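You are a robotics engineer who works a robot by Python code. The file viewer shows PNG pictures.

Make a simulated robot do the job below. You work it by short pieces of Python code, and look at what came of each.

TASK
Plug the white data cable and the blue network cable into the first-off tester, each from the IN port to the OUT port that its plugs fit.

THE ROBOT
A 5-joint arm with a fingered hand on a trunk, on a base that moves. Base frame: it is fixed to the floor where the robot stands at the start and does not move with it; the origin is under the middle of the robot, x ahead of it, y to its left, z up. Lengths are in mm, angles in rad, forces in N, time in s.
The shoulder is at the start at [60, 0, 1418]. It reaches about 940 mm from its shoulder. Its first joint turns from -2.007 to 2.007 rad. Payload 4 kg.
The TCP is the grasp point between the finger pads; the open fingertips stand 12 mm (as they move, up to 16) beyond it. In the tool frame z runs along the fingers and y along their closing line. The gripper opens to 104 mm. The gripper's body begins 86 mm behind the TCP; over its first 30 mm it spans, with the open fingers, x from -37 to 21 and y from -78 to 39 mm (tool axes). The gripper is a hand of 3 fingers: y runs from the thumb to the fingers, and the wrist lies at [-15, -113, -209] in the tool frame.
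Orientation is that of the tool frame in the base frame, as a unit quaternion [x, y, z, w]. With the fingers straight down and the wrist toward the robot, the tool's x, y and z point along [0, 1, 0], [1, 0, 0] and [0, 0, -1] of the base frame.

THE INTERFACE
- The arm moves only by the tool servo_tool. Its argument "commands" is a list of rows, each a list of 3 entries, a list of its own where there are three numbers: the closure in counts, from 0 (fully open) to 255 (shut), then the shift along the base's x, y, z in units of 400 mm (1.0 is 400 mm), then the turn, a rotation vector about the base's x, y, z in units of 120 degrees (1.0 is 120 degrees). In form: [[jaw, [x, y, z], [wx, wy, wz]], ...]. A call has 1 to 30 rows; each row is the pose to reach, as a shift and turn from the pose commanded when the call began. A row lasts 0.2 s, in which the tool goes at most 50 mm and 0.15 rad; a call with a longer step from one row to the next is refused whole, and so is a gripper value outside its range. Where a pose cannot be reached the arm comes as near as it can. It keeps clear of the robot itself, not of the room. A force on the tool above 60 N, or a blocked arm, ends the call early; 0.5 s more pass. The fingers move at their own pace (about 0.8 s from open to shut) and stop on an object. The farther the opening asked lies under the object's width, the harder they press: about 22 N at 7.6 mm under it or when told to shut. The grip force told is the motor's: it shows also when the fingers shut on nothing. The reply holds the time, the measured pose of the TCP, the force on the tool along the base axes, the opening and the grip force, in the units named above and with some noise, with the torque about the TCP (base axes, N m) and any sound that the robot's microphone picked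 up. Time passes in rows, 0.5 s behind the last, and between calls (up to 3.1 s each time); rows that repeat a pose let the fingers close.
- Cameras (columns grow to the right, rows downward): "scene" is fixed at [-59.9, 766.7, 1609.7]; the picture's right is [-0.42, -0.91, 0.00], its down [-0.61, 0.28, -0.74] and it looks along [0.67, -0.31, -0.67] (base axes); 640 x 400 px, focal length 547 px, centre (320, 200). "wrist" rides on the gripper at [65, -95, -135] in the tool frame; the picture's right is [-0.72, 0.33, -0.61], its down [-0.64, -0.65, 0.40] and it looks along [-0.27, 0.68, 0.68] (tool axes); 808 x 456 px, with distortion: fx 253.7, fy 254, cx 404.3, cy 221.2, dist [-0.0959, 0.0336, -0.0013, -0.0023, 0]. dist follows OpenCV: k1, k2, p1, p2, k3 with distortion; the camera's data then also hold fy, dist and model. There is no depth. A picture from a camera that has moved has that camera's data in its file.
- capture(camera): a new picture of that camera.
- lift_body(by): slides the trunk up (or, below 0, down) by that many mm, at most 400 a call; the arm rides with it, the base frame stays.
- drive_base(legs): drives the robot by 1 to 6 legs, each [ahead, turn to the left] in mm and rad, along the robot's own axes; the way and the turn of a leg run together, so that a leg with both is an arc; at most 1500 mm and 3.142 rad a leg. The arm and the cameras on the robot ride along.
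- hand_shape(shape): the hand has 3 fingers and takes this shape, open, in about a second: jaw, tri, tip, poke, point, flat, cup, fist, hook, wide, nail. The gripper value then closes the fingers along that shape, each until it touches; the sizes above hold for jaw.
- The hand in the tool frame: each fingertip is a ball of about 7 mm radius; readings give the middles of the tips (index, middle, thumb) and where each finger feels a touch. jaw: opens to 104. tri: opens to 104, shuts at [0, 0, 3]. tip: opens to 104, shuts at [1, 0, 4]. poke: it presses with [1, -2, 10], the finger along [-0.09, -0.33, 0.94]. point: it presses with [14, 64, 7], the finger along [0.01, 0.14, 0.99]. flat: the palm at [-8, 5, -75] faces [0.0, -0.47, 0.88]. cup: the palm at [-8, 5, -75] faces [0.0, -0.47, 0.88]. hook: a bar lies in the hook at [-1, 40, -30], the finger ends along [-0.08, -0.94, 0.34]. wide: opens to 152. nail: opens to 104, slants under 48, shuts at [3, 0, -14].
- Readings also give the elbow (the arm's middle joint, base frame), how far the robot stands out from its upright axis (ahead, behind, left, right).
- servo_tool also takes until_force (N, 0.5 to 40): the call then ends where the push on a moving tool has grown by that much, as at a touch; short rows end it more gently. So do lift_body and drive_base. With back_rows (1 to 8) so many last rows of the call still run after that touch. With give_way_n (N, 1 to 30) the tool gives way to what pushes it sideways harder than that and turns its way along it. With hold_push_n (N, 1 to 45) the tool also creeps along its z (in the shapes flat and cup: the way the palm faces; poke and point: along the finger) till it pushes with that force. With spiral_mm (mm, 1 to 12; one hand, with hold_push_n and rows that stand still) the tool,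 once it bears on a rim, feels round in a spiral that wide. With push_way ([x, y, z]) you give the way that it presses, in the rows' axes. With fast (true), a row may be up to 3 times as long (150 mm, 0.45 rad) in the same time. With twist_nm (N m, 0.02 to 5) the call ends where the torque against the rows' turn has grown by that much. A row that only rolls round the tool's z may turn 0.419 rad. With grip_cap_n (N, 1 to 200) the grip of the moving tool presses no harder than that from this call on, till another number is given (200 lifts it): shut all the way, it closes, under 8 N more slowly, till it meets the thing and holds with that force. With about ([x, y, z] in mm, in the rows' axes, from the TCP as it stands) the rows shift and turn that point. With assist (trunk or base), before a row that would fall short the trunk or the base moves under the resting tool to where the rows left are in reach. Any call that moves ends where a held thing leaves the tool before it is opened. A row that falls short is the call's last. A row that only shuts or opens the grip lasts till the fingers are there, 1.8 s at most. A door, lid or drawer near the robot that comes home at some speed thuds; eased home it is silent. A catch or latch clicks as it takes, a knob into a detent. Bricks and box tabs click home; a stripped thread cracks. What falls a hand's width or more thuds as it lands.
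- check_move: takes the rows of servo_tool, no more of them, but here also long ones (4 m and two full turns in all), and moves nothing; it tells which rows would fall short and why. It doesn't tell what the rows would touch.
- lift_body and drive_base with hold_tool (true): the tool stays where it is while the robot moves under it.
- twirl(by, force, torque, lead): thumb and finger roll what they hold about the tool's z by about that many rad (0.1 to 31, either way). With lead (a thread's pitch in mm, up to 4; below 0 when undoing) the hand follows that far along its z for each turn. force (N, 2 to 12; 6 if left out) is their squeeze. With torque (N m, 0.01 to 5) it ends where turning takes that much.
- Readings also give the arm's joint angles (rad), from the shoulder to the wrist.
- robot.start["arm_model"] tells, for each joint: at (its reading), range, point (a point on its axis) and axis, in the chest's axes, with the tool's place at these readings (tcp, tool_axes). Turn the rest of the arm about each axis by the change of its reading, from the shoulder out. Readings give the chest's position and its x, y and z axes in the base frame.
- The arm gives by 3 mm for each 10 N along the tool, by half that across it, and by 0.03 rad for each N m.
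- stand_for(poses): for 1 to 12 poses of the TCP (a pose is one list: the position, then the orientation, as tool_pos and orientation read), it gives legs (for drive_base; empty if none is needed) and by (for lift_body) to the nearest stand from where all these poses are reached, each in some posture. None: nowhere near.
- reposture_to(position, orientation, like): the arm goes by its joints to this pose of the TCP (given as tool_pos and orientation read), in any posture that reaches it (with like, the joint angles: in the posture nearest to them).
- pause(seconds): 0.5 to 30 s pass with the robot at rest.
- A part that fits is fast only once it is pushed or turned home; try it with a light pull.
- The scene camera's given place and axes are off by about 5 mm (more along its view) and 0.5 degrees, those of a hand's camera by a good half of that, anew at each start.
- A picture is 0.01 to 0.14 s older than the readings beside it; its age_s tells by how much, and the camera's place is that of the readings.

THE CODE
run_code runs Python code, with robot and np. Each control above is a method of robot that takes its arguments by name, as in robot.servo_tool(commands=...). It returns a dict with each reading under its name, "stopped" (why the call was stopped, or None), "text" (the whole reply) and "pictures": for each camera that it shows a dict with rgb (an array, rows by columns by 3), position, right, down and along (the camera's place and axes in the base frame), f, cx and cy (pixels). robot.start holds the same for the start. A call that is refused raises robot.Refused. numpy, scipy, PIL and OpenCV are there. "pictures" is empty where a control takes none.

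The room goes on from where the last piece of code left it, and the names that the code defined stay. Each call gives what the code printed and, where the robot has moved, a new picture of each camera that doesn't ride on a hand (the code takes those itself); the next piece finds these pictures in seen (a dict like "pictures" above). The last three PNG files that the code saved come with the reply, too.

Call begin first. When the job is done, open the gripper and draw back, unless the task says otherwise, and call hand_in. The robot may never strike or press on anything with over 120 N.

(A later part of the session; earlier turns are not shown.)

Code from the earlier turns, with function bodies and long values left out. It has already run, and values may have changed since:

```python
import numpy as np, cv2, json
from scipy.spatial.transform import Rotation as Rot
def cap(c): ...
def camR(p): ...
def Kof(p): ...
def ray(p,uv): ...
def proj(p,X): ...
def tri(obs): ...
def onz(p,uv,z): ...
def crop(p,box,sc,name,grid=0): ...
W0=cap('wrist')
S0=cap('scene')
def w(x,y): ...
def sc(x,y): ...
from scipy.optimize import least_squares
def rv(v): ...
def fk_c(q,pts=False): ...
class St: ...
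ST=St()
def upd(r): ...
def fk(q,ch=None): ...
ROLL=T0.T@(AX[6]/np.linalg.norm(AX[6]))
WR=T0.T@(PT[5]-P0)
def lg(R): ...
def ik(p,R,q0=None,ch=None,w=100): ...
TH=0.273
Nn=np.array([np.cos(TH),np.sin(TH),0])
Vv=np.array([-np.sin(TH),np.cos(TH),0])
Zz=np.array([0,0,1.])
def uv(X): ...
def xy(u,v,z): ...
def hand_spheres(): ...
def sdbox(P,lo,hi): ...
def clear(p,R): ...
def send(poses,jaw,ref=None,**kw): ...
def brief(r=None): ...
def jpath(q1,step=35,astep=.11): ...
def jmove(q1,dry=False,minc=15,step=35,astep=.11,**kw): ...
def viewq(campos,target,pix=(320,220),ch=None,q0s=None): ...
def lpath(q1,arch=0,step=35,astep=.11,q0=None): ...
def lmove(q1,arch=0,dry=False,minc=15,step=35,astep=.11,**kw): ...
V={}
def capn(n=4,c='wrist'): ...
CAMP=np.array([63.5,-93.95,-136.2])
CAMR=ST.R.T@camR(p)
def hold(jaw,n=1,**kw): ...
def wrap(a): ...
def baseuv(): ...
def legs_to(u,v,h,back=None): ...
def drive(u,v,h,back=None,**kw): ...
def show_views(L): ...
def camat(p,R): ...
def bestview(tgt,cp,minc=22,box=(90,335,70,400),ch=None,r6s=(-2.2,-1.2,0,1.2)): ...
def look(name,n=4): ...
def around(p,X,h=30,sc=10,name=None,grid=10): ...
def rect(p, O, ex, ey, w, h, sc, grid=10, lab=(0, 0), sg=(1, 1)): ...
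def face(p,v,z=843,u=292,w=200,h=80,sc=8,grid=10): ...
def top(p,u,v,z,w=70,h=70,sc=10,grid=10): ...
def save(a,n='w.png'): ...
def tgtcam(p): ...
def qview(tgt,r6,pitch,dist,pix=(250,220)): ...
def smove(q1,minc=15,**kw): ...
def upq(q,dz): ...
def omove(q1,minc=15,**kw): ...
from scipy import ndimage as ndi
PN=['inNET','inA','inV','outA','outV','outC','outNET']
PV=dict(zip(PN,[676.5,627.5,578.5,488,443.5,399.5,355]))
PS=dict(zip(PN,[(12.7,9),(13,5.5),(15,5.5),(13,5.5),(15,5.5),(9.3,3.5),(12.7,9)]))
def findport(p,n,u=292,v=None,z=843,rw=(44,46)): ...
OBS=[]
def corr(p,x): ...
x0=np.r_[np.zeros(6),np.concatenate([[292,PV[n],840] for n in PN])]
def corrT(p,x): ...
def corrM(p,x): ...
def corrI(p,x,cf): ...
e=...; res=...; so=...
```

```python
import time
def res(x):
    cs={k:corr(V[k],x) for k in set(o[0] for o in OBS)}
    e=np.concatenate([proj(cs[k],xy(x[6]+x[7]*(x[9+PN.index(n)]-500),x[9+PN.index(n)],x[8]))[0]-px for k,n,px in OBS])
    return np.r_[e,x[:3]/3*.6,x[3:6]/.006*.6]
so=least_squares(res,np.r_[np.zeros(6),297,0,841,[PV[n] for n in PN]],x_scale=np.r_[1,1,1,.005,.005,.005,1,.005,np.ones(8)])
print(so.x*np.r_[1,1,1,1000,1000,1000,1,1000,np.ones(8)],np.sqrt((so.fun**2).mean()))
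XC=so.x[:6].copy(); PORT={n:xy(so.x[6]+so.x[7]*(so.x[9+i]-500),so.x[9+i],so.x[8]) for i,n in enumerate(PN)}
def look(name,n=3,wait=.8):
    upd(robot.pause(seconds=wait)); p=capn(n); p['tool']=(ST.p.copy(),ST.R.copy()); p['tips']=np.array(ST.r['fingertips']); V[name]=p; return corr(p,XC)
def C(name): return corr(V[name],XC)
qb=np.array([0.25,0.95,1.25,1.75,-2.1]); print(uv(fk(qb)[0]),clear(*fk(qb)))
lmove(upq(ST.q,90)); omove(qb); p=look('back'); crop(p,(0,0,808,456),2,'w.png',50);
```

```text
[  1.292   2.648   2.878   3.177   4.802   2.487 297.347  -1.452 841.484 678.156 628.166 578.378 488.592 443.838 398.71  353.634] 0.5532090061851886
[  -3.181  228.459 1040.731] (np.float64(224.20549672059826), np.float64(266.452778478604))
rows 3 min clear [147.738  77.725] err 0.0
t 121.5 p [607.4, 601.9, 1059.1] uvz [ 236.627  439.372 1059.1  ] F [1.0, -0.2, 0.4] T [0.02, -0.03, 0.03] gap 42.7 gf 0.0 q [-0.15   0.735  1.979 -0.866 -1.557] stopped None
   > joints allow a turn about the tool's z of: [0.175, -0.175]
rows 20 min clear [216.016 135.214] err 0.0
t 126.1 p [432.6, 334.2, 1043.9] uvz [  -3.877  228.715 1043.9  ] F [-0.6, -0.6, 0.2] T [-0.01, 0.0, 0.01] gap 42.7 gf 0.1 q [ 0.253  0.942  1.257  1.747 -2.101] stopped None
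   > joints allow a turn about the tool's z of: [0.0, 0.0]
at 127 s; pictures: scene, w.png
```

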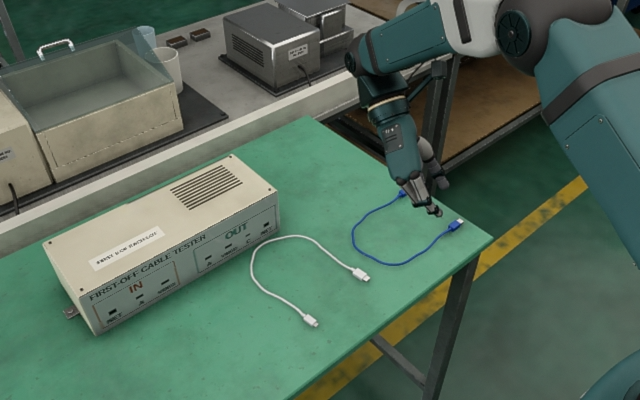

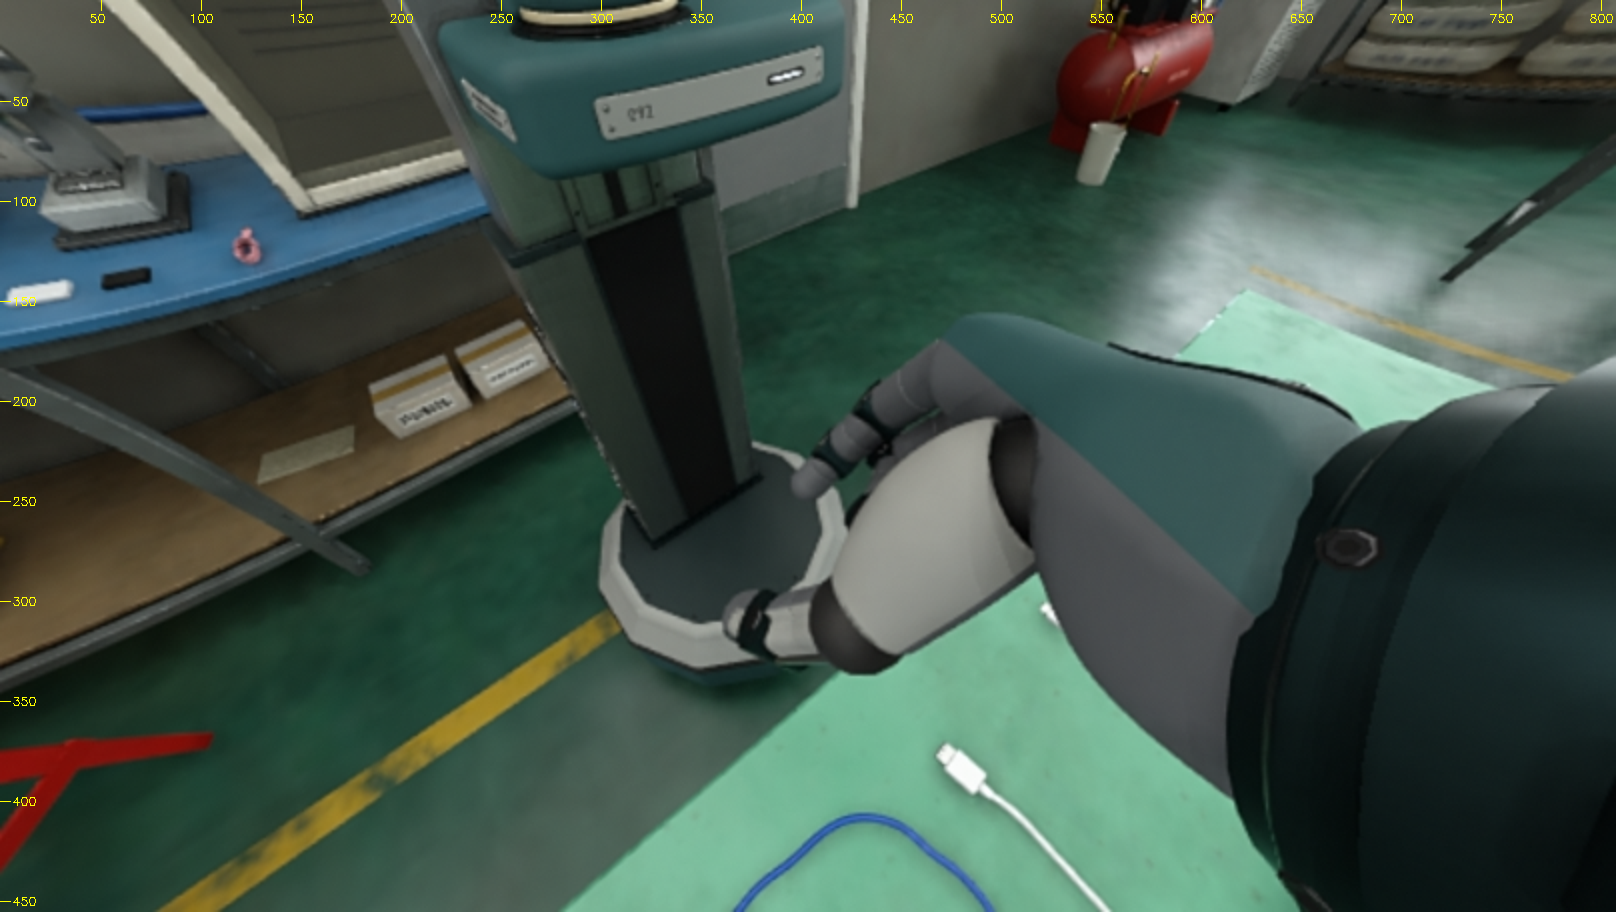

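```python
ch0=(np.array([-0.1,0.5,1418.6]),np.eye(3))
pk=camat(*fk(np.array([-0.901,0.742,2.061,-0.497,-0.005]),ch0))
print('left corner',uv(onz(pk,(158,52),803)),'leg foot',uv(onz(pk,(146,241),0)),'far left',uv(onz(pk,(353,117),803)))
print('right leg foot?',uv(onz(W0,(185,208),0)))
pb=C('back')
def inbase(X): return ST.cR.T@(X-ST.cp)+[0,0,ST.cp[2]]
for z in (200,250,300): print(z,[inbase(onz(pb,a,z)) for a in ((326,273),(380,239),(355,335),(300,290),(422,268))])
lmove(np.array([-0.35,0.95,1.25,1.75,-2.1])); p=look('back2'); crop(p,(0,0,808,456),2,'w.png',50)
pt=C('wtop')
save(np.hstack([top(pt,87,420,809.5),top(pt,103,283,811)]),'w2.png')
```

```text
left corner [  -8.837 1029.749  803.   ] leg foot [ 12.705 983.928   0.   ] far left [ 562.116 1022.822  803.   ]
right leg foot? [ 549.505 1028.313    0.   ]
200 [array([ -80.629, -136.137,  199.986]), array([-74.716, 155.329, 199.997]), array([ 222.14 , -181.008,  200.019]), array([ -80.342, -263.031,  199.982]), array([171.24 , 204.62 , 200.026])]
250 [array([ -49.251, -138.938,  249.99 ]), array([-43.635, 137.927, 250.   ]), array([ 238.35, -181.56,  250.02]), array([ -48.979, -259.475,  249.986]), array([190.   , 184.748, 250.028])]
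300 [array([ -17.874, -141.738,  299.993]), array([-12.553, 120.525, 300.003]), array([ 254.56 , -182.113,  300.022]), array([ -17.615, -255.919,  299.989]), array([208.76 , 164.877, 300.029])]
rows 8 min clear [224.32  260.115] err 0.0
t 129.0 p [373.5, 590.5, 1038.2] uvz [   8.316  491.458 1038.2  ] F [0.1, -0.3, -0.3] T [0.01, 0.02, 0.01] gap 42.7 gf 0.1 q [-0.354  0.963  1.234  1.751 -2.094] stopped None
   > joints allow a turn about the tool's z of: [0.0, 0.0]
at 130 s; pictures: scene, w.png, w2.png
```

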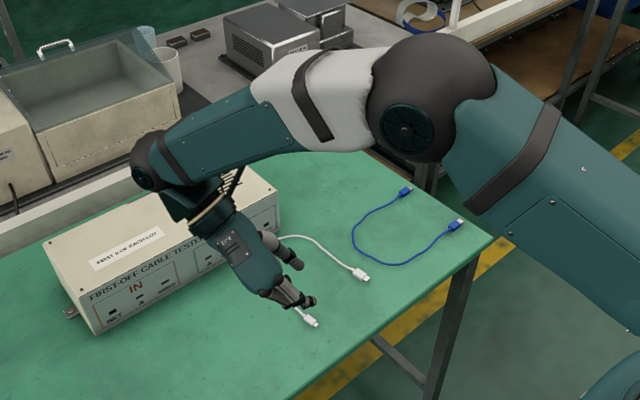

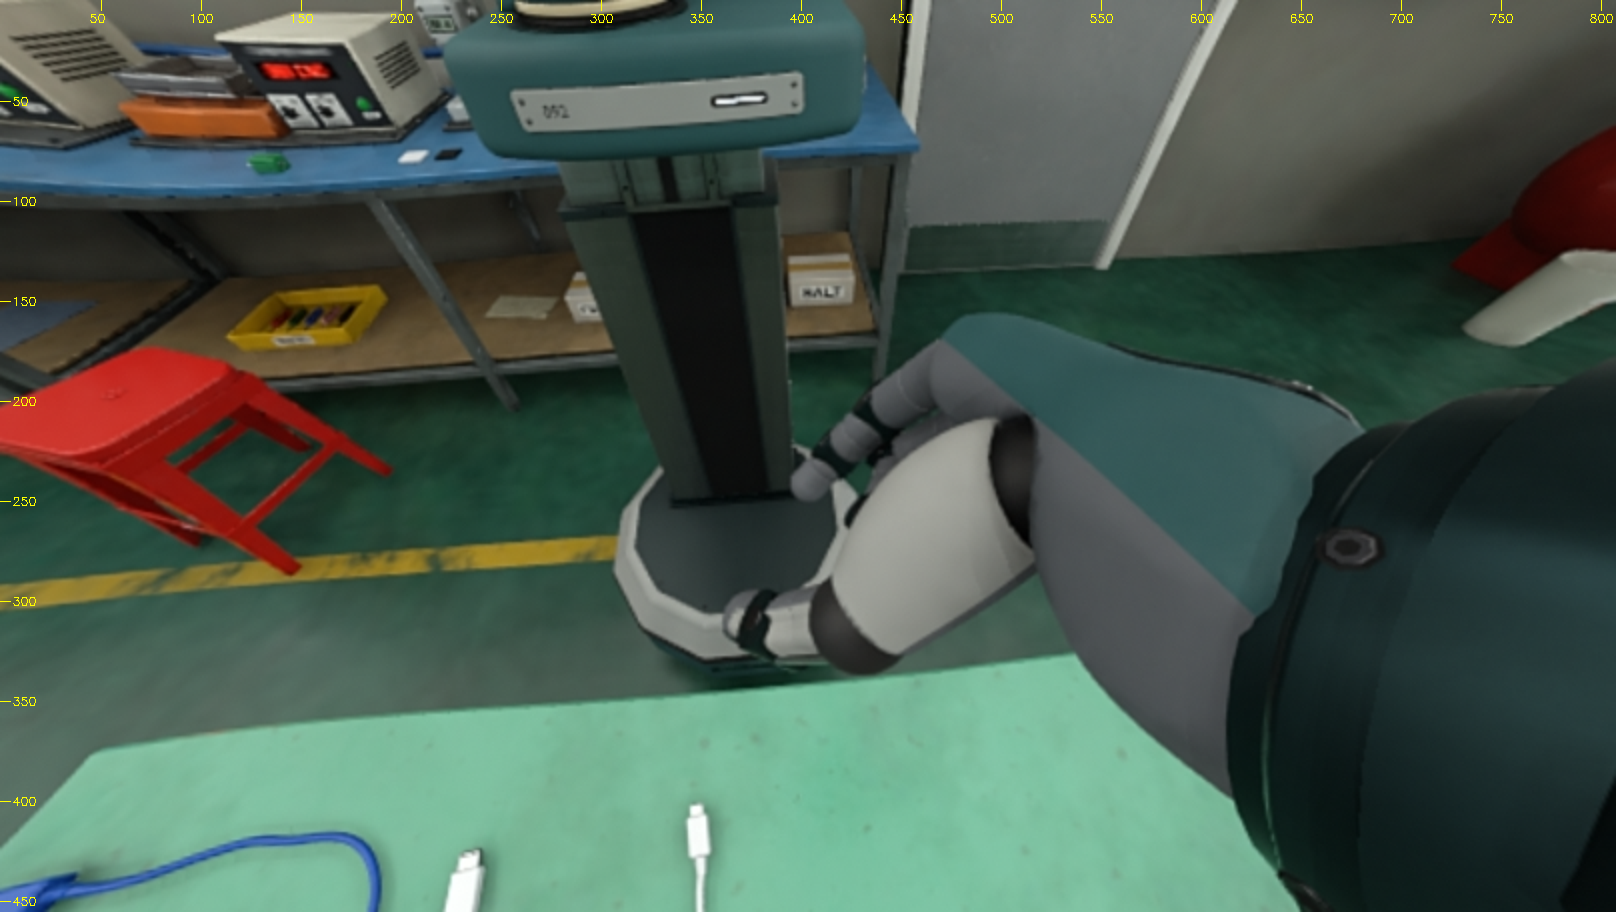

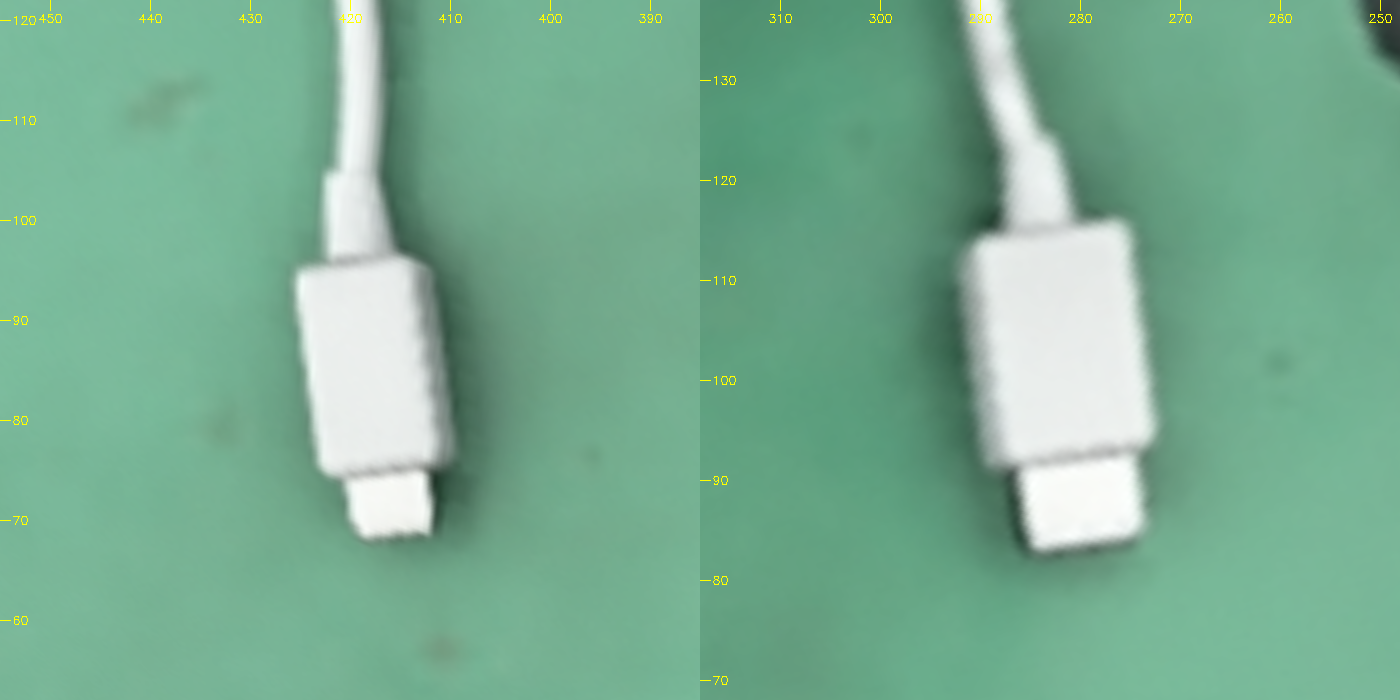

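```python
p=C('back2')
for n,a in dict(st1=(147,286),st2=(194,237),st3=(97,272),benchleg=(258,204),benchleg2=(440,188),door=(551,134)).items(): print(n,uv(onz(p,a,0)))
pb=C('back')
for a,b in (((300,50),(257,46)),((411,24),(401,37)),((304,69),(262,65)),((326,273),(336,253))):
    X,e=tri([(pb,a),(p,b)]); print(inbase(X),e)
def clen(pts,z=805.5):
    P=np.array([uv(onz(S0,sc(*a),z)) for a in pts]); return np.linalg.norm(np.diff(P,axis=0),axis=1).sum(),P[:,:2].round()
print(clen([(886,678),(850,660),(800,617),(770,594),(735,589),(690,597),(650,612),(634,635),(628,680),(640,706),(670,730),(720,755),(762,790)]))
print(clen([(1000,488),(975,507),(920,532),(884,572),(882,600),(890,622),(950,655),(990,662),(1020,653),(1070,623),(1095,595),(1122,574)]))
pb=C('b0'); save(np.hstack([top(pb,213,34,815),top(pb,71,34,815)]),'w2.png')
save(top(C('back2'),150,330,805,w=700,h=400,sc=2,grid=50),'w.png')
```

```text
st1 [-561.496 -857.306    0.   ]
st2 [-875.979 -738.768    0.   ]
st3 [ -675.681 -1187.115     0.   ]
benchleg [-1117.294  -401.413     0.   ]
benchleg2 [-1137.809   822.821     0.   ]
door [-1719.311  1917.987     0.   ]
[ 151.19   -52.502 1088.379] [0.28, 0.28]
[ 149.084  151.132 1087.539] [0.14, 0.14]
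[ 153.33   -55.055 1064.661] [0.42, 0.42]
[ -39.175 -139.762  260.159] [3.09, 3.09]
(np.float64(453.2473737441398), array([[117., 280.],
       [148., 288.],
       [208., 288.],
       [244., 290.],
       [267., 308.],
       [284., 341.],
       [291., 376.],
       [279., 400.],
       [244., 431.],
       [218., 439.],
       [185., 435.],
       [143., 421.],
       [ 99., 418.]]))
(np.float64(454.1312158684643), array([[211.,  52.],
       [208.,  87.],
       [217., 145.],
       [201., 202.],
       [179., 225.],
       [157., 237.],
       [101., 226.],
       [ 76., 207.],
       [ 67., 183.],
       [ 63., 129.],
       [ 70.,  90.],
       [ 71.,  54.]]))
at 130 s; pictures: w2.png, w.png
```

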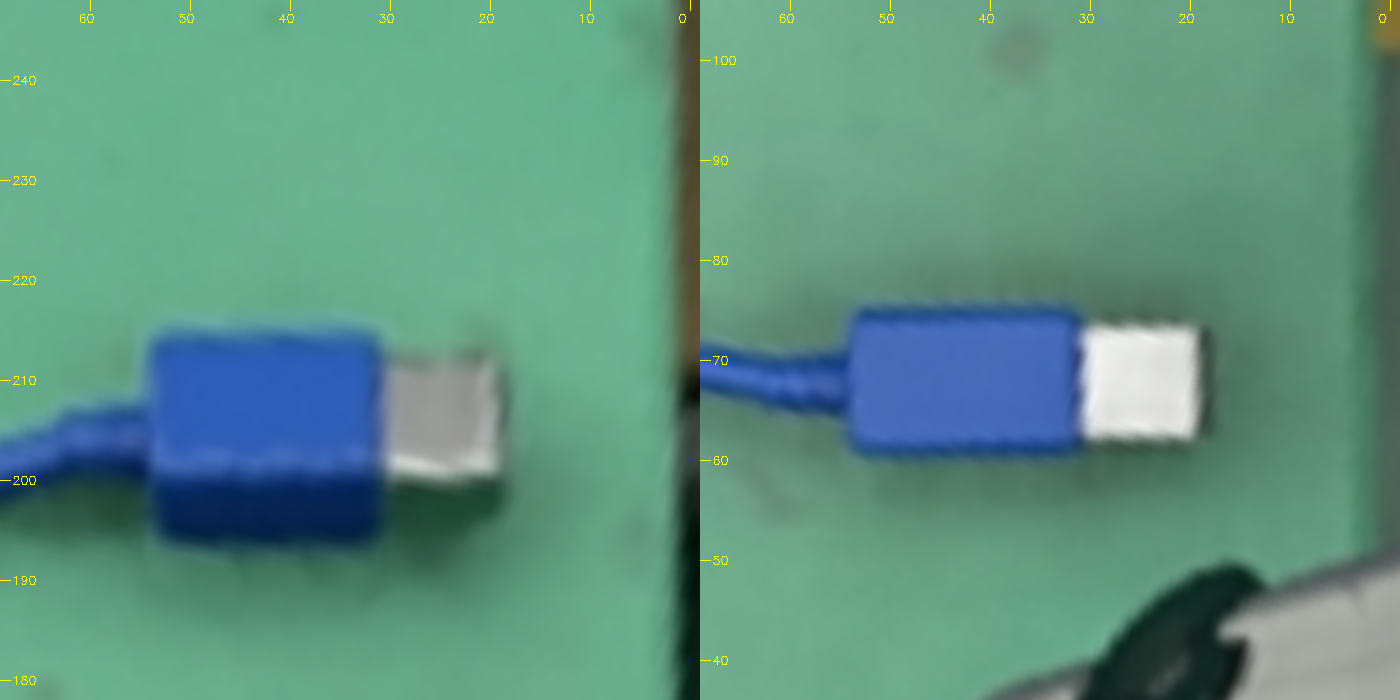

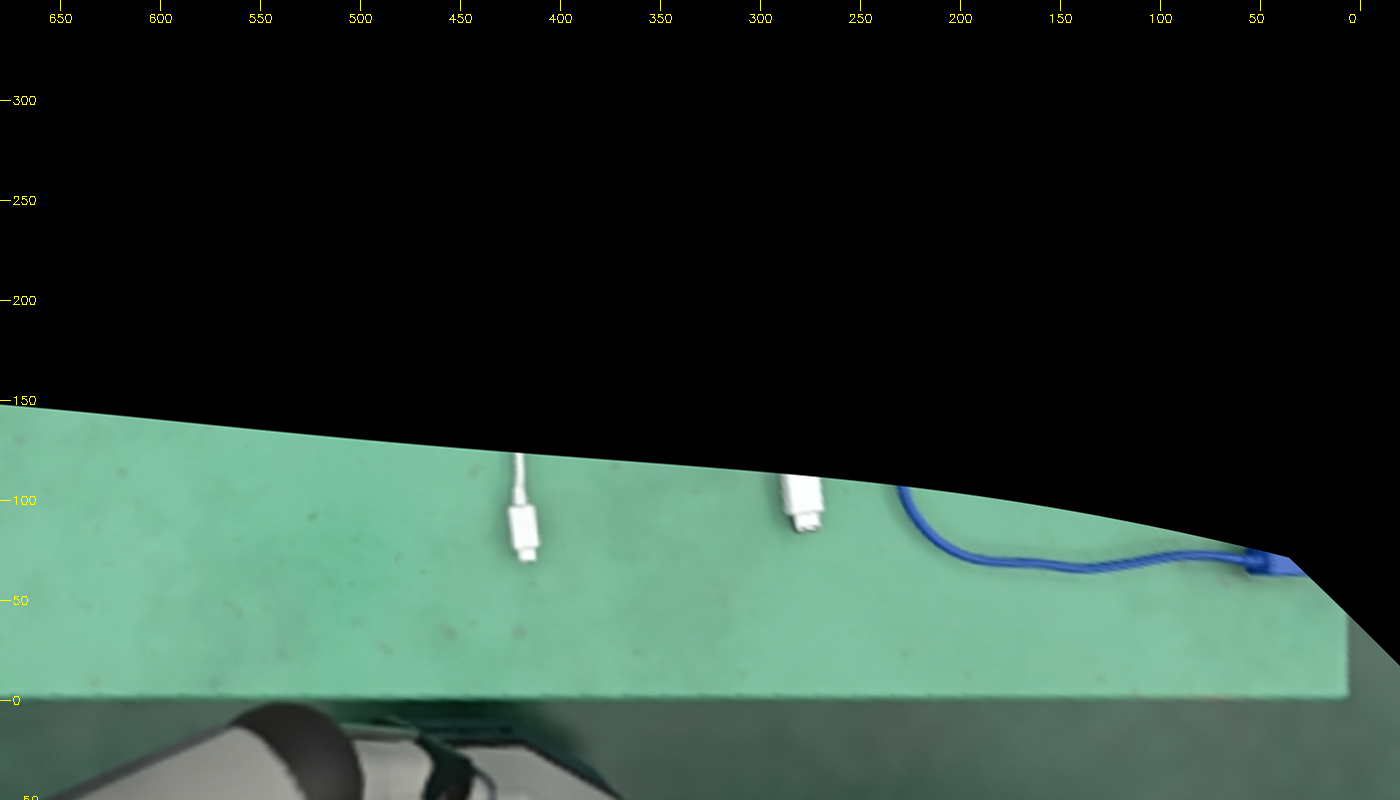

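```python
ks=[k for k in V if 'tool' in V[k]]
CP=np.mean([V[k]['tool'][1].T@(np.array(C(k)['position'])-V[k]['tool'][0]) for k in ks],0)
CR=Rot.from_matrix([V[k]['tool'][1].T@camR(C(k)) for k in ks]).mean().as_matrix()
print(CP,CR.T)
def camT(p,tool=None):
    # picture with the camera placed by the rigid mount; tool=(0,I) gives tool coordinates
    tp,tR=tool if tool is not None else p['tool']; c=dict(p); Rc=tR@CR
    c.update(position=tp+tR@CP,right=Rc[:,0],down=Rc[:,1],along=Rc[:,2]); return c
TOOL=(np.zeros(3),np.eye(3))
D=np.pi/180
def hd(h): return np.cos(h)*Nn+np.sin(h)*Vv
def Rg(h,phi):
    p=hd(h); x=np.cos(phi)*p+np.sin(phi)*Zz; z=np.sin(phi)*p-np.cos(phi)*Zz
    return np.array([x,np.cross(z,x),z]).T
def stand(p,R,d,h,rev=False):
    W=p+R@WR; r=R@ROLL; r[2]=0; r/=np.linalg.norm(r)
    if rev: r=-r
    b=uv(W-d*r-60*hd(h)); return b[0],b[1],h
def chest(u,v,h,z): return xy(u,v,z),rv(Zz*(h+TH))
def ikall(p,R,ch=None):
    best=[]
    for q5 in (-.8,.5,1.6):
        for q6 in (-2,0,2):
            cp,cR=ch if ch is not None else (ST.cp,ST.cR)
            w=cR.T@(p+R@WR-cp); a=-np.arctan2(w[1],w[0]-60)
            best.append(ik(p,R,np.array([a,1.1,1.3,q5,q6]),ch))
    return min(best,key=lambda o:o[1]+100*o[2])
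TIPC=np.array([0.3,-0.4,3.5])
hA=186.3*D; gA=xy(104.2,281.8,810)-2.5*hd(hA)
R=Rg(hA,45*D); p=gA-R@TIPC
print('clear',clear(p,R),'wrist',uv(p+R@WR))
for d in (480,520,560):
    b=stand(p,R,d,0,True)
    for z in (1150,1220,1300,1400): print(d,np.round(b),z,ikall(p,R,chest(*b,z)))
```

```text
[  60.853  -94.594 -133.253] [[-0.72   0.321 -0.615]
 [-0.639 -0.652  0.409]
 [-0.27   0.687  0.674]]
clear (np.float64(-1.3535533905933335), np.float64(61.79728688422246)) wrist [279.457 187.357 949.517]
480 [-145.  499.    0.] 1150 (array([ 0.707,  1.107,  1.675,  1.33 , -2.112]), np.float64(0.008664593831056987), np.float64(0.0002999300931079674))
480 [-145.  499.    0.] 1220 (array([ 0.707,  1.296,  1.538,  1.279, -2.112]), np.float64(0.008178500048958273), np.float64(0.0002831133778479362))
480 [-145.  499.    0.] 1300 (array([ 0.707,  1.526,  1.319,  1.267, -2.112]), np.float64(0.007623038519754783), np.float64(0.0002638954096556298))
480 [-145.  499.    0.] 1400 (array([ 0.707,  1.868,  0.893,  1.351, -2.112]), np.float64(0.006928830730619056), np.float64(0.00023987462922584789))
520 [-176.  525.    0.] 1150 (array([ 0.707,  1.166,  1.508,  1.438, -2.112]), np.float64(0.006748371229569006), np.float64(0.00026630849480188906))
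520 [-176.  525.    0.] 1220 (array([ 0.707,  1.352,  1.363,  1.396, -2.112]), np.float64(0.006367645309385558), np.float64(0.00025129117114715846))
520 [-176.  525.    0.] 1300 (array([ 0.707,  1.589,  1.125,  1.399, -2.112]), np.float64(0.005932571471647509), np.float64(0.00023412946413813054))
520 [-176.  525.    0.] 1400 (array([ 0.707,  2.002,  0.554,  1.556, -2.112]), np.float64(0.005388806162224606), np.float64(0.00021267871583072))
560 [-206.  551.    0.] 1150 (array([ 0.707,  1.24 ,  1.317,  1.555, -2.112]), np.float64(0.005389008596026018), np.float64(0.0002387851671625998))
560 [-206.  551.    0.] 1220 (array([ 0.707,  1.428,  1.158,  1.526, -2.112]), np.float64(0.005083229325245683), np.float64(0.0002252421049178168))
560 [-206.  551.    0.] 1300 (array([ 0.707,  1.684,  0.873,  1.555, -2.112]), np.float64(0.004733804533246939), np.float64(0.00020976507970745556))
560 [-206.  551.    0.] 1400 (array([ 0.707,  2.133,  0.215,  1.69 , -2.124]), np.float64(3.2229828013511597), np.float64(0.07530373249082317))
at 130 s; pictures: none, as the robot has not moved
```

```python
lmove(upq(ST.q,40))
drive(-215,558,0,back=False)
```

```text
rows 2 min clear [241.422 273.652] err 0.0
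t 130.7 p [374.9, 590.5, 1077.8] uvz [   9.664  491.081 1077.8  ] F [0.3, -0.6, -0.2] T [0.04, 0.01, -0.02] gap 42.7 gf 0.0 q [-0.349  0.901  1.229  1.819 -2.098] stopped None
   > joints allow a turn about the tool's z of: [0.0, 0.0]
legs [[0.0, 0.6047727312643092], [322.5328776729513, 0.0], [0.0, -0.6117727312643093]]
t 136.3 p [573.9, 856.1, 1077.4] uvz [ 272.906  693.19  1077.4  ] F [0.4, 0.4, -0.4] T [-0.02, 0.01, 0.01] gap 42.7 gf 0.2 q [-0.347  0.901  1.229  1.819 -2.1  ] stopped None
base [-211.541  562.985    0.026] [697.0, 286.0, 326.0, 326.0]
at 136 s; pictures: scene
```

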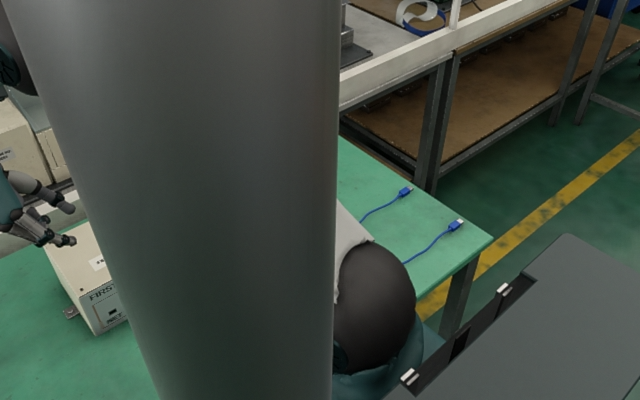

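```python
from scipy.optimize import minimize_scalar, brentq
def offplane(p,R,ch=None):
    cp,cR=ch if ch is not None else (ST.cp,ST.cR)
    w=cR.T@(p+R@WR-cp)-[60,-.2,0]; r=cR.T@R@ROLL; n=np.array([-w[1],w[0],0]); n/=np.linalg.norm(n); return r@n
def fitphi(g,h,lo=20,hi=60,tc=None):
    tc=TIPC if tc is None else tc
    return brentq(lambda f: offplane(g-Rg(h,f)@tc,Rg(h,f)),lo*D,hi*D)
def settle(t=.6): return upd(robot.pause(seconds=t))
def cpath(p1,R1,step=20,astep=.08,n=None):
    # straight line in reading coordinates, each pose made reachable
    pf,Rf=fk(ST.q); dp=pf-ST.p; dR=Rf@ST.R.T
    w=lg(R1@ST.R.T)
    if n is None: n=max(1,int(np.ceil(np.linalg.norm(p1-ST.p)/step)),int(np.ceil(np.linalg.norm(w)/astep)))
    q=ST.q; ps=[(pf,Rf)]; em=am=0
    for i in range(1,n+1):
        q,e,a=ik(ST.p+(p1-ST.p)*i/n+dp,dR@rv(w*i/n)@ST.R,q,w=30); ps.append(fk(q)); em=max(em,e); am=max(am,a)
    assert em<2,(em,am)
    return ps,am
def cmove(p1,R1=None,jaw=None,step=20,astep=.08,quiet=False,rep=1,**kw):
    R1=ST.R if R1 is None else R1
    ps,am=cpath(np.array(p1,float),R1,step,astep); i=0
    while i<len(ps)-1:
        seg=ps[i+1:i+31-rep]; r=send(seg+[seg[-1]]*rep,ST.jaw if jaw is None else jaw,ref=ps[i],**kw); i+=len(seg)
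        if r['stopped']: break
    if not quiet: brief(); print('   err',uv(ST.p)-uv(p1),'ang deg (u,v,z)',np.array([Nn,Vv,Zz])@lg(ST.R@R1.T)/D)
    return r
phi=fitphi(gA,hA); print(phi/D); RA=Rg(hA,phi); pA=gA-RA@TIPC
hold(175,2)
q,e,a=ikall(pA+Zz*160,RA); print(q,e,a)
lmove(q); cmove(pA+Zz*25,RA)
p=look('preA'); crop(p,(0,0,808,456),2,'w.png',50)
save(np.hstack([top(p,103,283,811),top(camT(p),103,283,811)]),'w2.png'); print(ST.r['fingertips'])
```

```text
43.10451583981245
[ 0.75   1.041  1.384  1.664 -2.143] 0.0034684115779596747 0.00016292907530967516
rows 13 min clear [158.846 127.14 ] err 0.0
t 140.7 p [526.8, 415.9, 971.4] uvz [108.863 281.991 971.4  ] F [-0.2, 0.7, -0.7] T [0.01, -0.02, -0.01] gap 33.3 gf 0.0 q [ 0.752  1.047  1.377  1.665 -2.147] stopped None
   > joints allow a turn about the tool's z of: [0.0, 0.0]
t 142.4 p [527.9, 417.4, 836.8] uvz [110.326 283.139 836.8  ] F [-0.6, -0.7, -0.1] T [0.02, -0.02, 0.01] gap 33.3 gf 0.2 q [ 0.747  1.372  1.161  1.559 -2.143] stopped None
   > joints allow a turn about the tool's z of: [0.0, 0.0]
   err [ 1.09   0.381 -0.55 ] ang deg (u,v,z) [ 0.091 -0.072 -0.031]
[[-0.4, 23.2, 3.2], [-8.9, -4.2, -47.2], [0.1, -23.5, 2.2]]
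at 143 s; pictures: scene, w.png, w2.png
```

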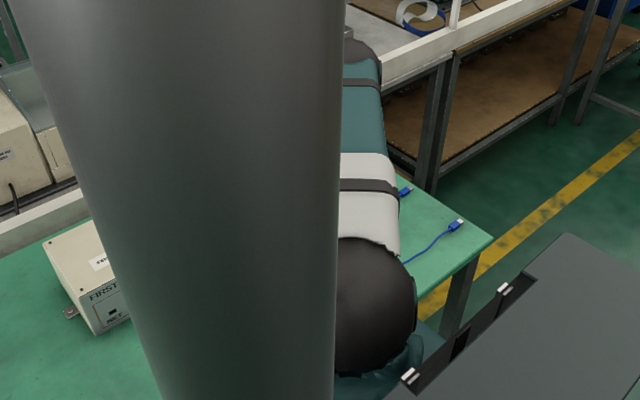

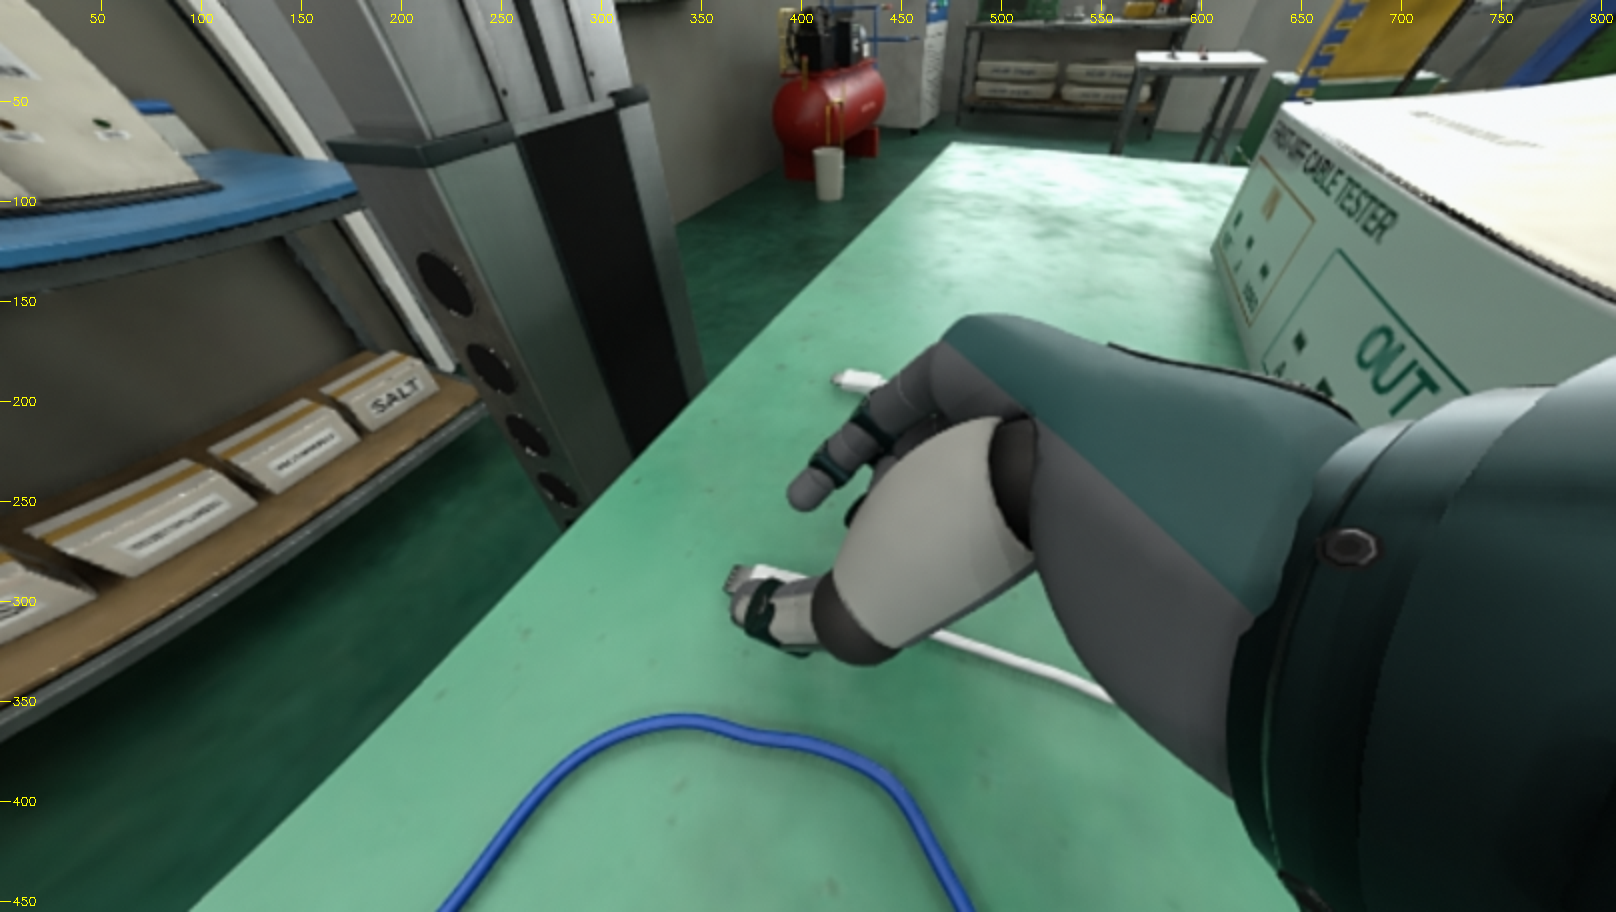

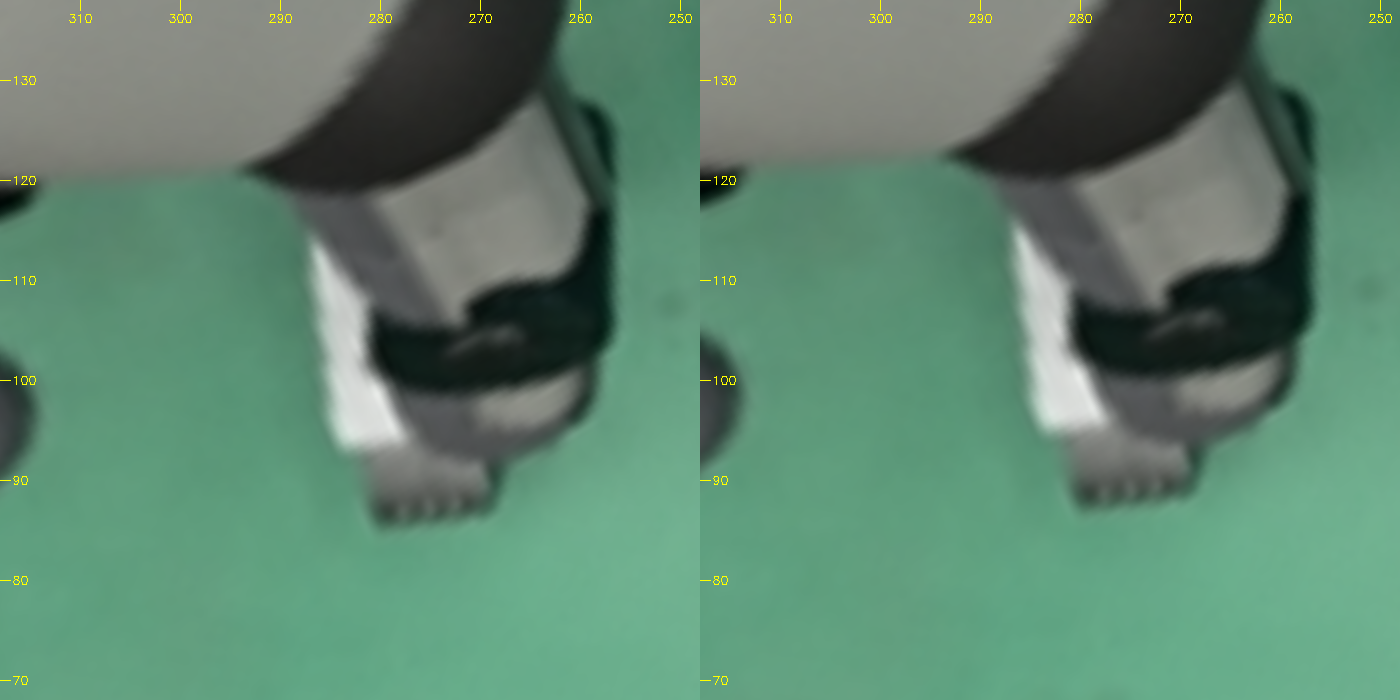

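```python
# plug frame: origin = centre of the body's front face, x = toward the tip, z = up
DIM={'A':dict(L=22,W=16,H=8,l=9.5,w=12,h=4.5),'C':dict(L=21,W=12,H=6.5,l=6.7,w=8.3,h=2.6),'N':dict(L=23,W=14.5,H=12,l=12,w=11.7,h=8)}
def boxedges(x0,x1,w,h):
    c=[np.array([x,y,z]) for x in (x0,x1) for y in (-w/2,w/2) for z in (-h/2,h/2)]
    return [(c[i],c[j]) for i in range(8) for j in range(i+1,8) if bin(i^j).count('1')==1]
def plugR(h,pitch=0,roll=0): return rv(Zz*(h+TH))@rv([0,-pitch,0])@rv([roll,0,0])
def overlay(p,items,centre,h=30,sc=12,tips=None,grid=10,gain=1):
    c=proj(p,centre)[0].round().astype(int); box=(c[0]-h,c[1]-h,c[0]+h,c[1]+h); a=crop(p,box,sc,None,grid)
    if gain!=1: a=(255*(a/255.)**(1/gain)).astype(np.uint8)
    def P(X): return tuple(((proj(p,X)[0]-box[:2]+.5)*sc*16).round().astype(int).tolist())
    for it in items:
        if it[0] in DIM:
            d=DIM[it[0]]; o,R=it[1:3]
            for es,col in ((boxedges(-d['L'],0,d['W'],d['H']),(255,0,0)),(boxedges(0,d['l'],d['w'],d['h']),(255,0,255))):
                for e0,e1 in es: cv2.line(a,P(o+R@e0),P(o+R@e1),col,1,cv2.LINE_AA,4)
        elif it[0]=='ball':
            o,r_=it[1:3]; v=o-np.array(p['position']); v/=np.linalg.norm(v); e1=np.cross(v,[0.3,0.2,1]); e1/=np.linalg.norm(e1); e2=np.cross(v,e1)
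            pts=[P(o+r_*(np.cos(t)*e1+np.sin(t)*e2)) for t in np.linspace(0,2*np.pi,30)]
            cv2.polylines(a,[np.array(pts)],False,(0,255,255),1,cv2.LINE_AA,4)
        elif it[0]=='port':
            o=it[2] if len(it)>2 else PORT[it[1]]; w,hh=PS[it[1]]
            pts=[P(o+Vv*w/2*sx+Zz*hh/2*sz) for sx,sz in ((1,1),(1,-1),(-1,-1),(-1,1))]
            cv2.polylines(a,[np.array(pts)],True,(255,255,0),1,cv2.LINE_AA,4)
    return a
ZT=801.5
oA=xy(93.3,279.6,805.5); it=[('A',oA,plugR(hA))]
p=camT(V['preA']); tp,tR=p['tool']
save(np.vstack([np.hstack([overlay(C('wtop'),it,oA),overlay(C('wA'),it,oA)]),np.hstack([overlay(p,it+[('ball',tp+tR@t,7) for t in p['tips']],oA+Zz*10,40,9),overlay(C('back'),it,oA)])]))
```

```text
at 143 s; pictures: w.png
```

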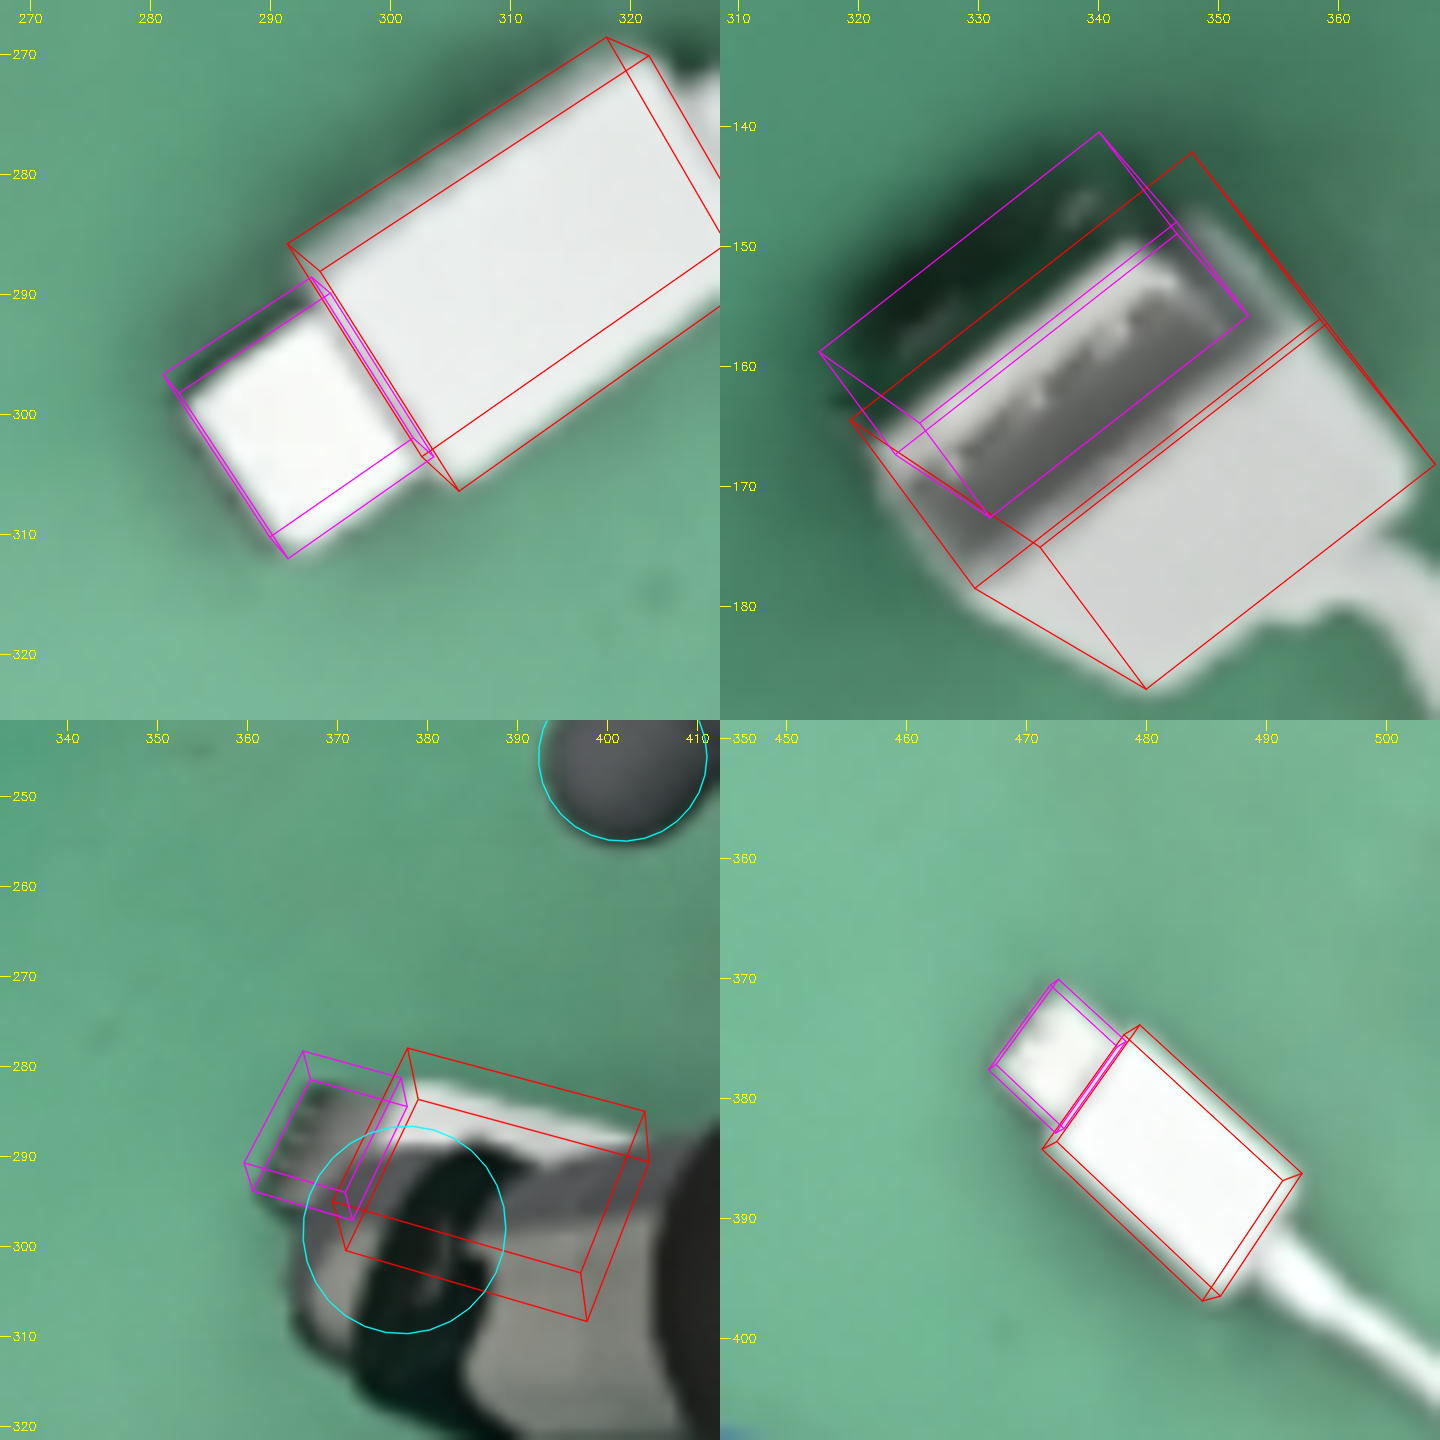

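```python
oA=xy(94.8,277.0,805.5); gA=oA-13.5*hd(hA)+Zz*3; pA=gA-RA@TIPC
cmove(pA+Zz*9,RA); 
r=cmove(ST.p-Zz*14,RA,step=1,until_force=2.5)
p=look('preA2'); p=camT(p); tp,tR=p['tool']; print(ST.r['text'])
save(overlay(p,[('A',oA,plugR(hA))]+[('ball',tp+tR@t,7) for t in p['tips']],gA,50,10))
print([uv(tp+tR@t) for t in p['tips']])
```

```text
t 143.8 p [528.7, 414.7, 822.0] uvz [110.369 280.324 822.   ] F [-0.9, -0.3, -0.1] T [-0.03, 0.01, -0.01] gap 33.3 gf 0.0 q [ 0.754  1.421  1.11   1.56  -2.143] stopped None
   > joints allow a turn about the tool's z of: [0.0, 0.0]
   err [-0.401  1.158  2.15 ] ang deg (u,v,z) [ 0.016  0.041 -0.249]
t 146.8 p [529.7, 414.1, 811.7] uvz [111.17  279.476 811.7  ] F [0.9, -0.6, 1.2] T [0.0, 0.01, -0.02] gap 33.4 gf 0.1 q [ 0.752  1.449  1.082  1.559 -2.142] stopped stopped in row 12: the force on the tool changed by as much as was asked; the commanded pose now lies on the row's line, as far along as the tool got
   > touch: [[-4.8, 25.2, 10.5], -, [-5.3, -26.0, 11.2]]
   > joints allow a turn about the tool's z of: [0.0, 0.0]
   > stopped in row 12: the force on the tool changed by as much as was asked; the commanded pose now lies on the row's line, as far along as the tool got
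   err [ 0.801 -0.847  3.7  ] ang deg (u,v,z) [ 0.016  0.041 -0.249]
clock: 147.6
tool_pos: [529.5, 414.1, 811.9]
orientation: [-0.175, 0.913, -0.071, -0.361]
contact_force: [-0.4, 0.1, 2.1]
mean force: [0.02, -0.28, 1.37]
torque: [-0.07, -0.03, -0.03]
finger_gap: 33.2
finger_force: 0.1
shape: tip
fingertips: [[-0.4, 23.2, 3.2], [-8.9, -4.2, -47.2], [0.1, -23.5, 2.2]]
touch: [-, -, [-4.5, -26.8, 11.6]]
joint angles: [0.752, 1.447, 0.0, 1.084, 0.0, 1.559, -2.142]
elbow: [503.9, 470.6, 1226.7]
trunk travel left (down, up): [-732.0, 258.0]
robot x, y, heading: [142.5, 600.1, 0.301]
stands out: [545.0, 286.0, 326.0, 458.0]
chest position: [139.3, 601.3, 1218.6]
chest axes: [[0.956, 0.2935, 0.0001], [-0.2935, 0.956, 0.0], [-0.0001, 0.0, 1.0]]
[array([106.612, 302.386, 809.216]), array([149.984, 279.592, 840.239]), array([111.92 , 255.991, 810.442])]
at 148 s; pictures: scene, w.png
```

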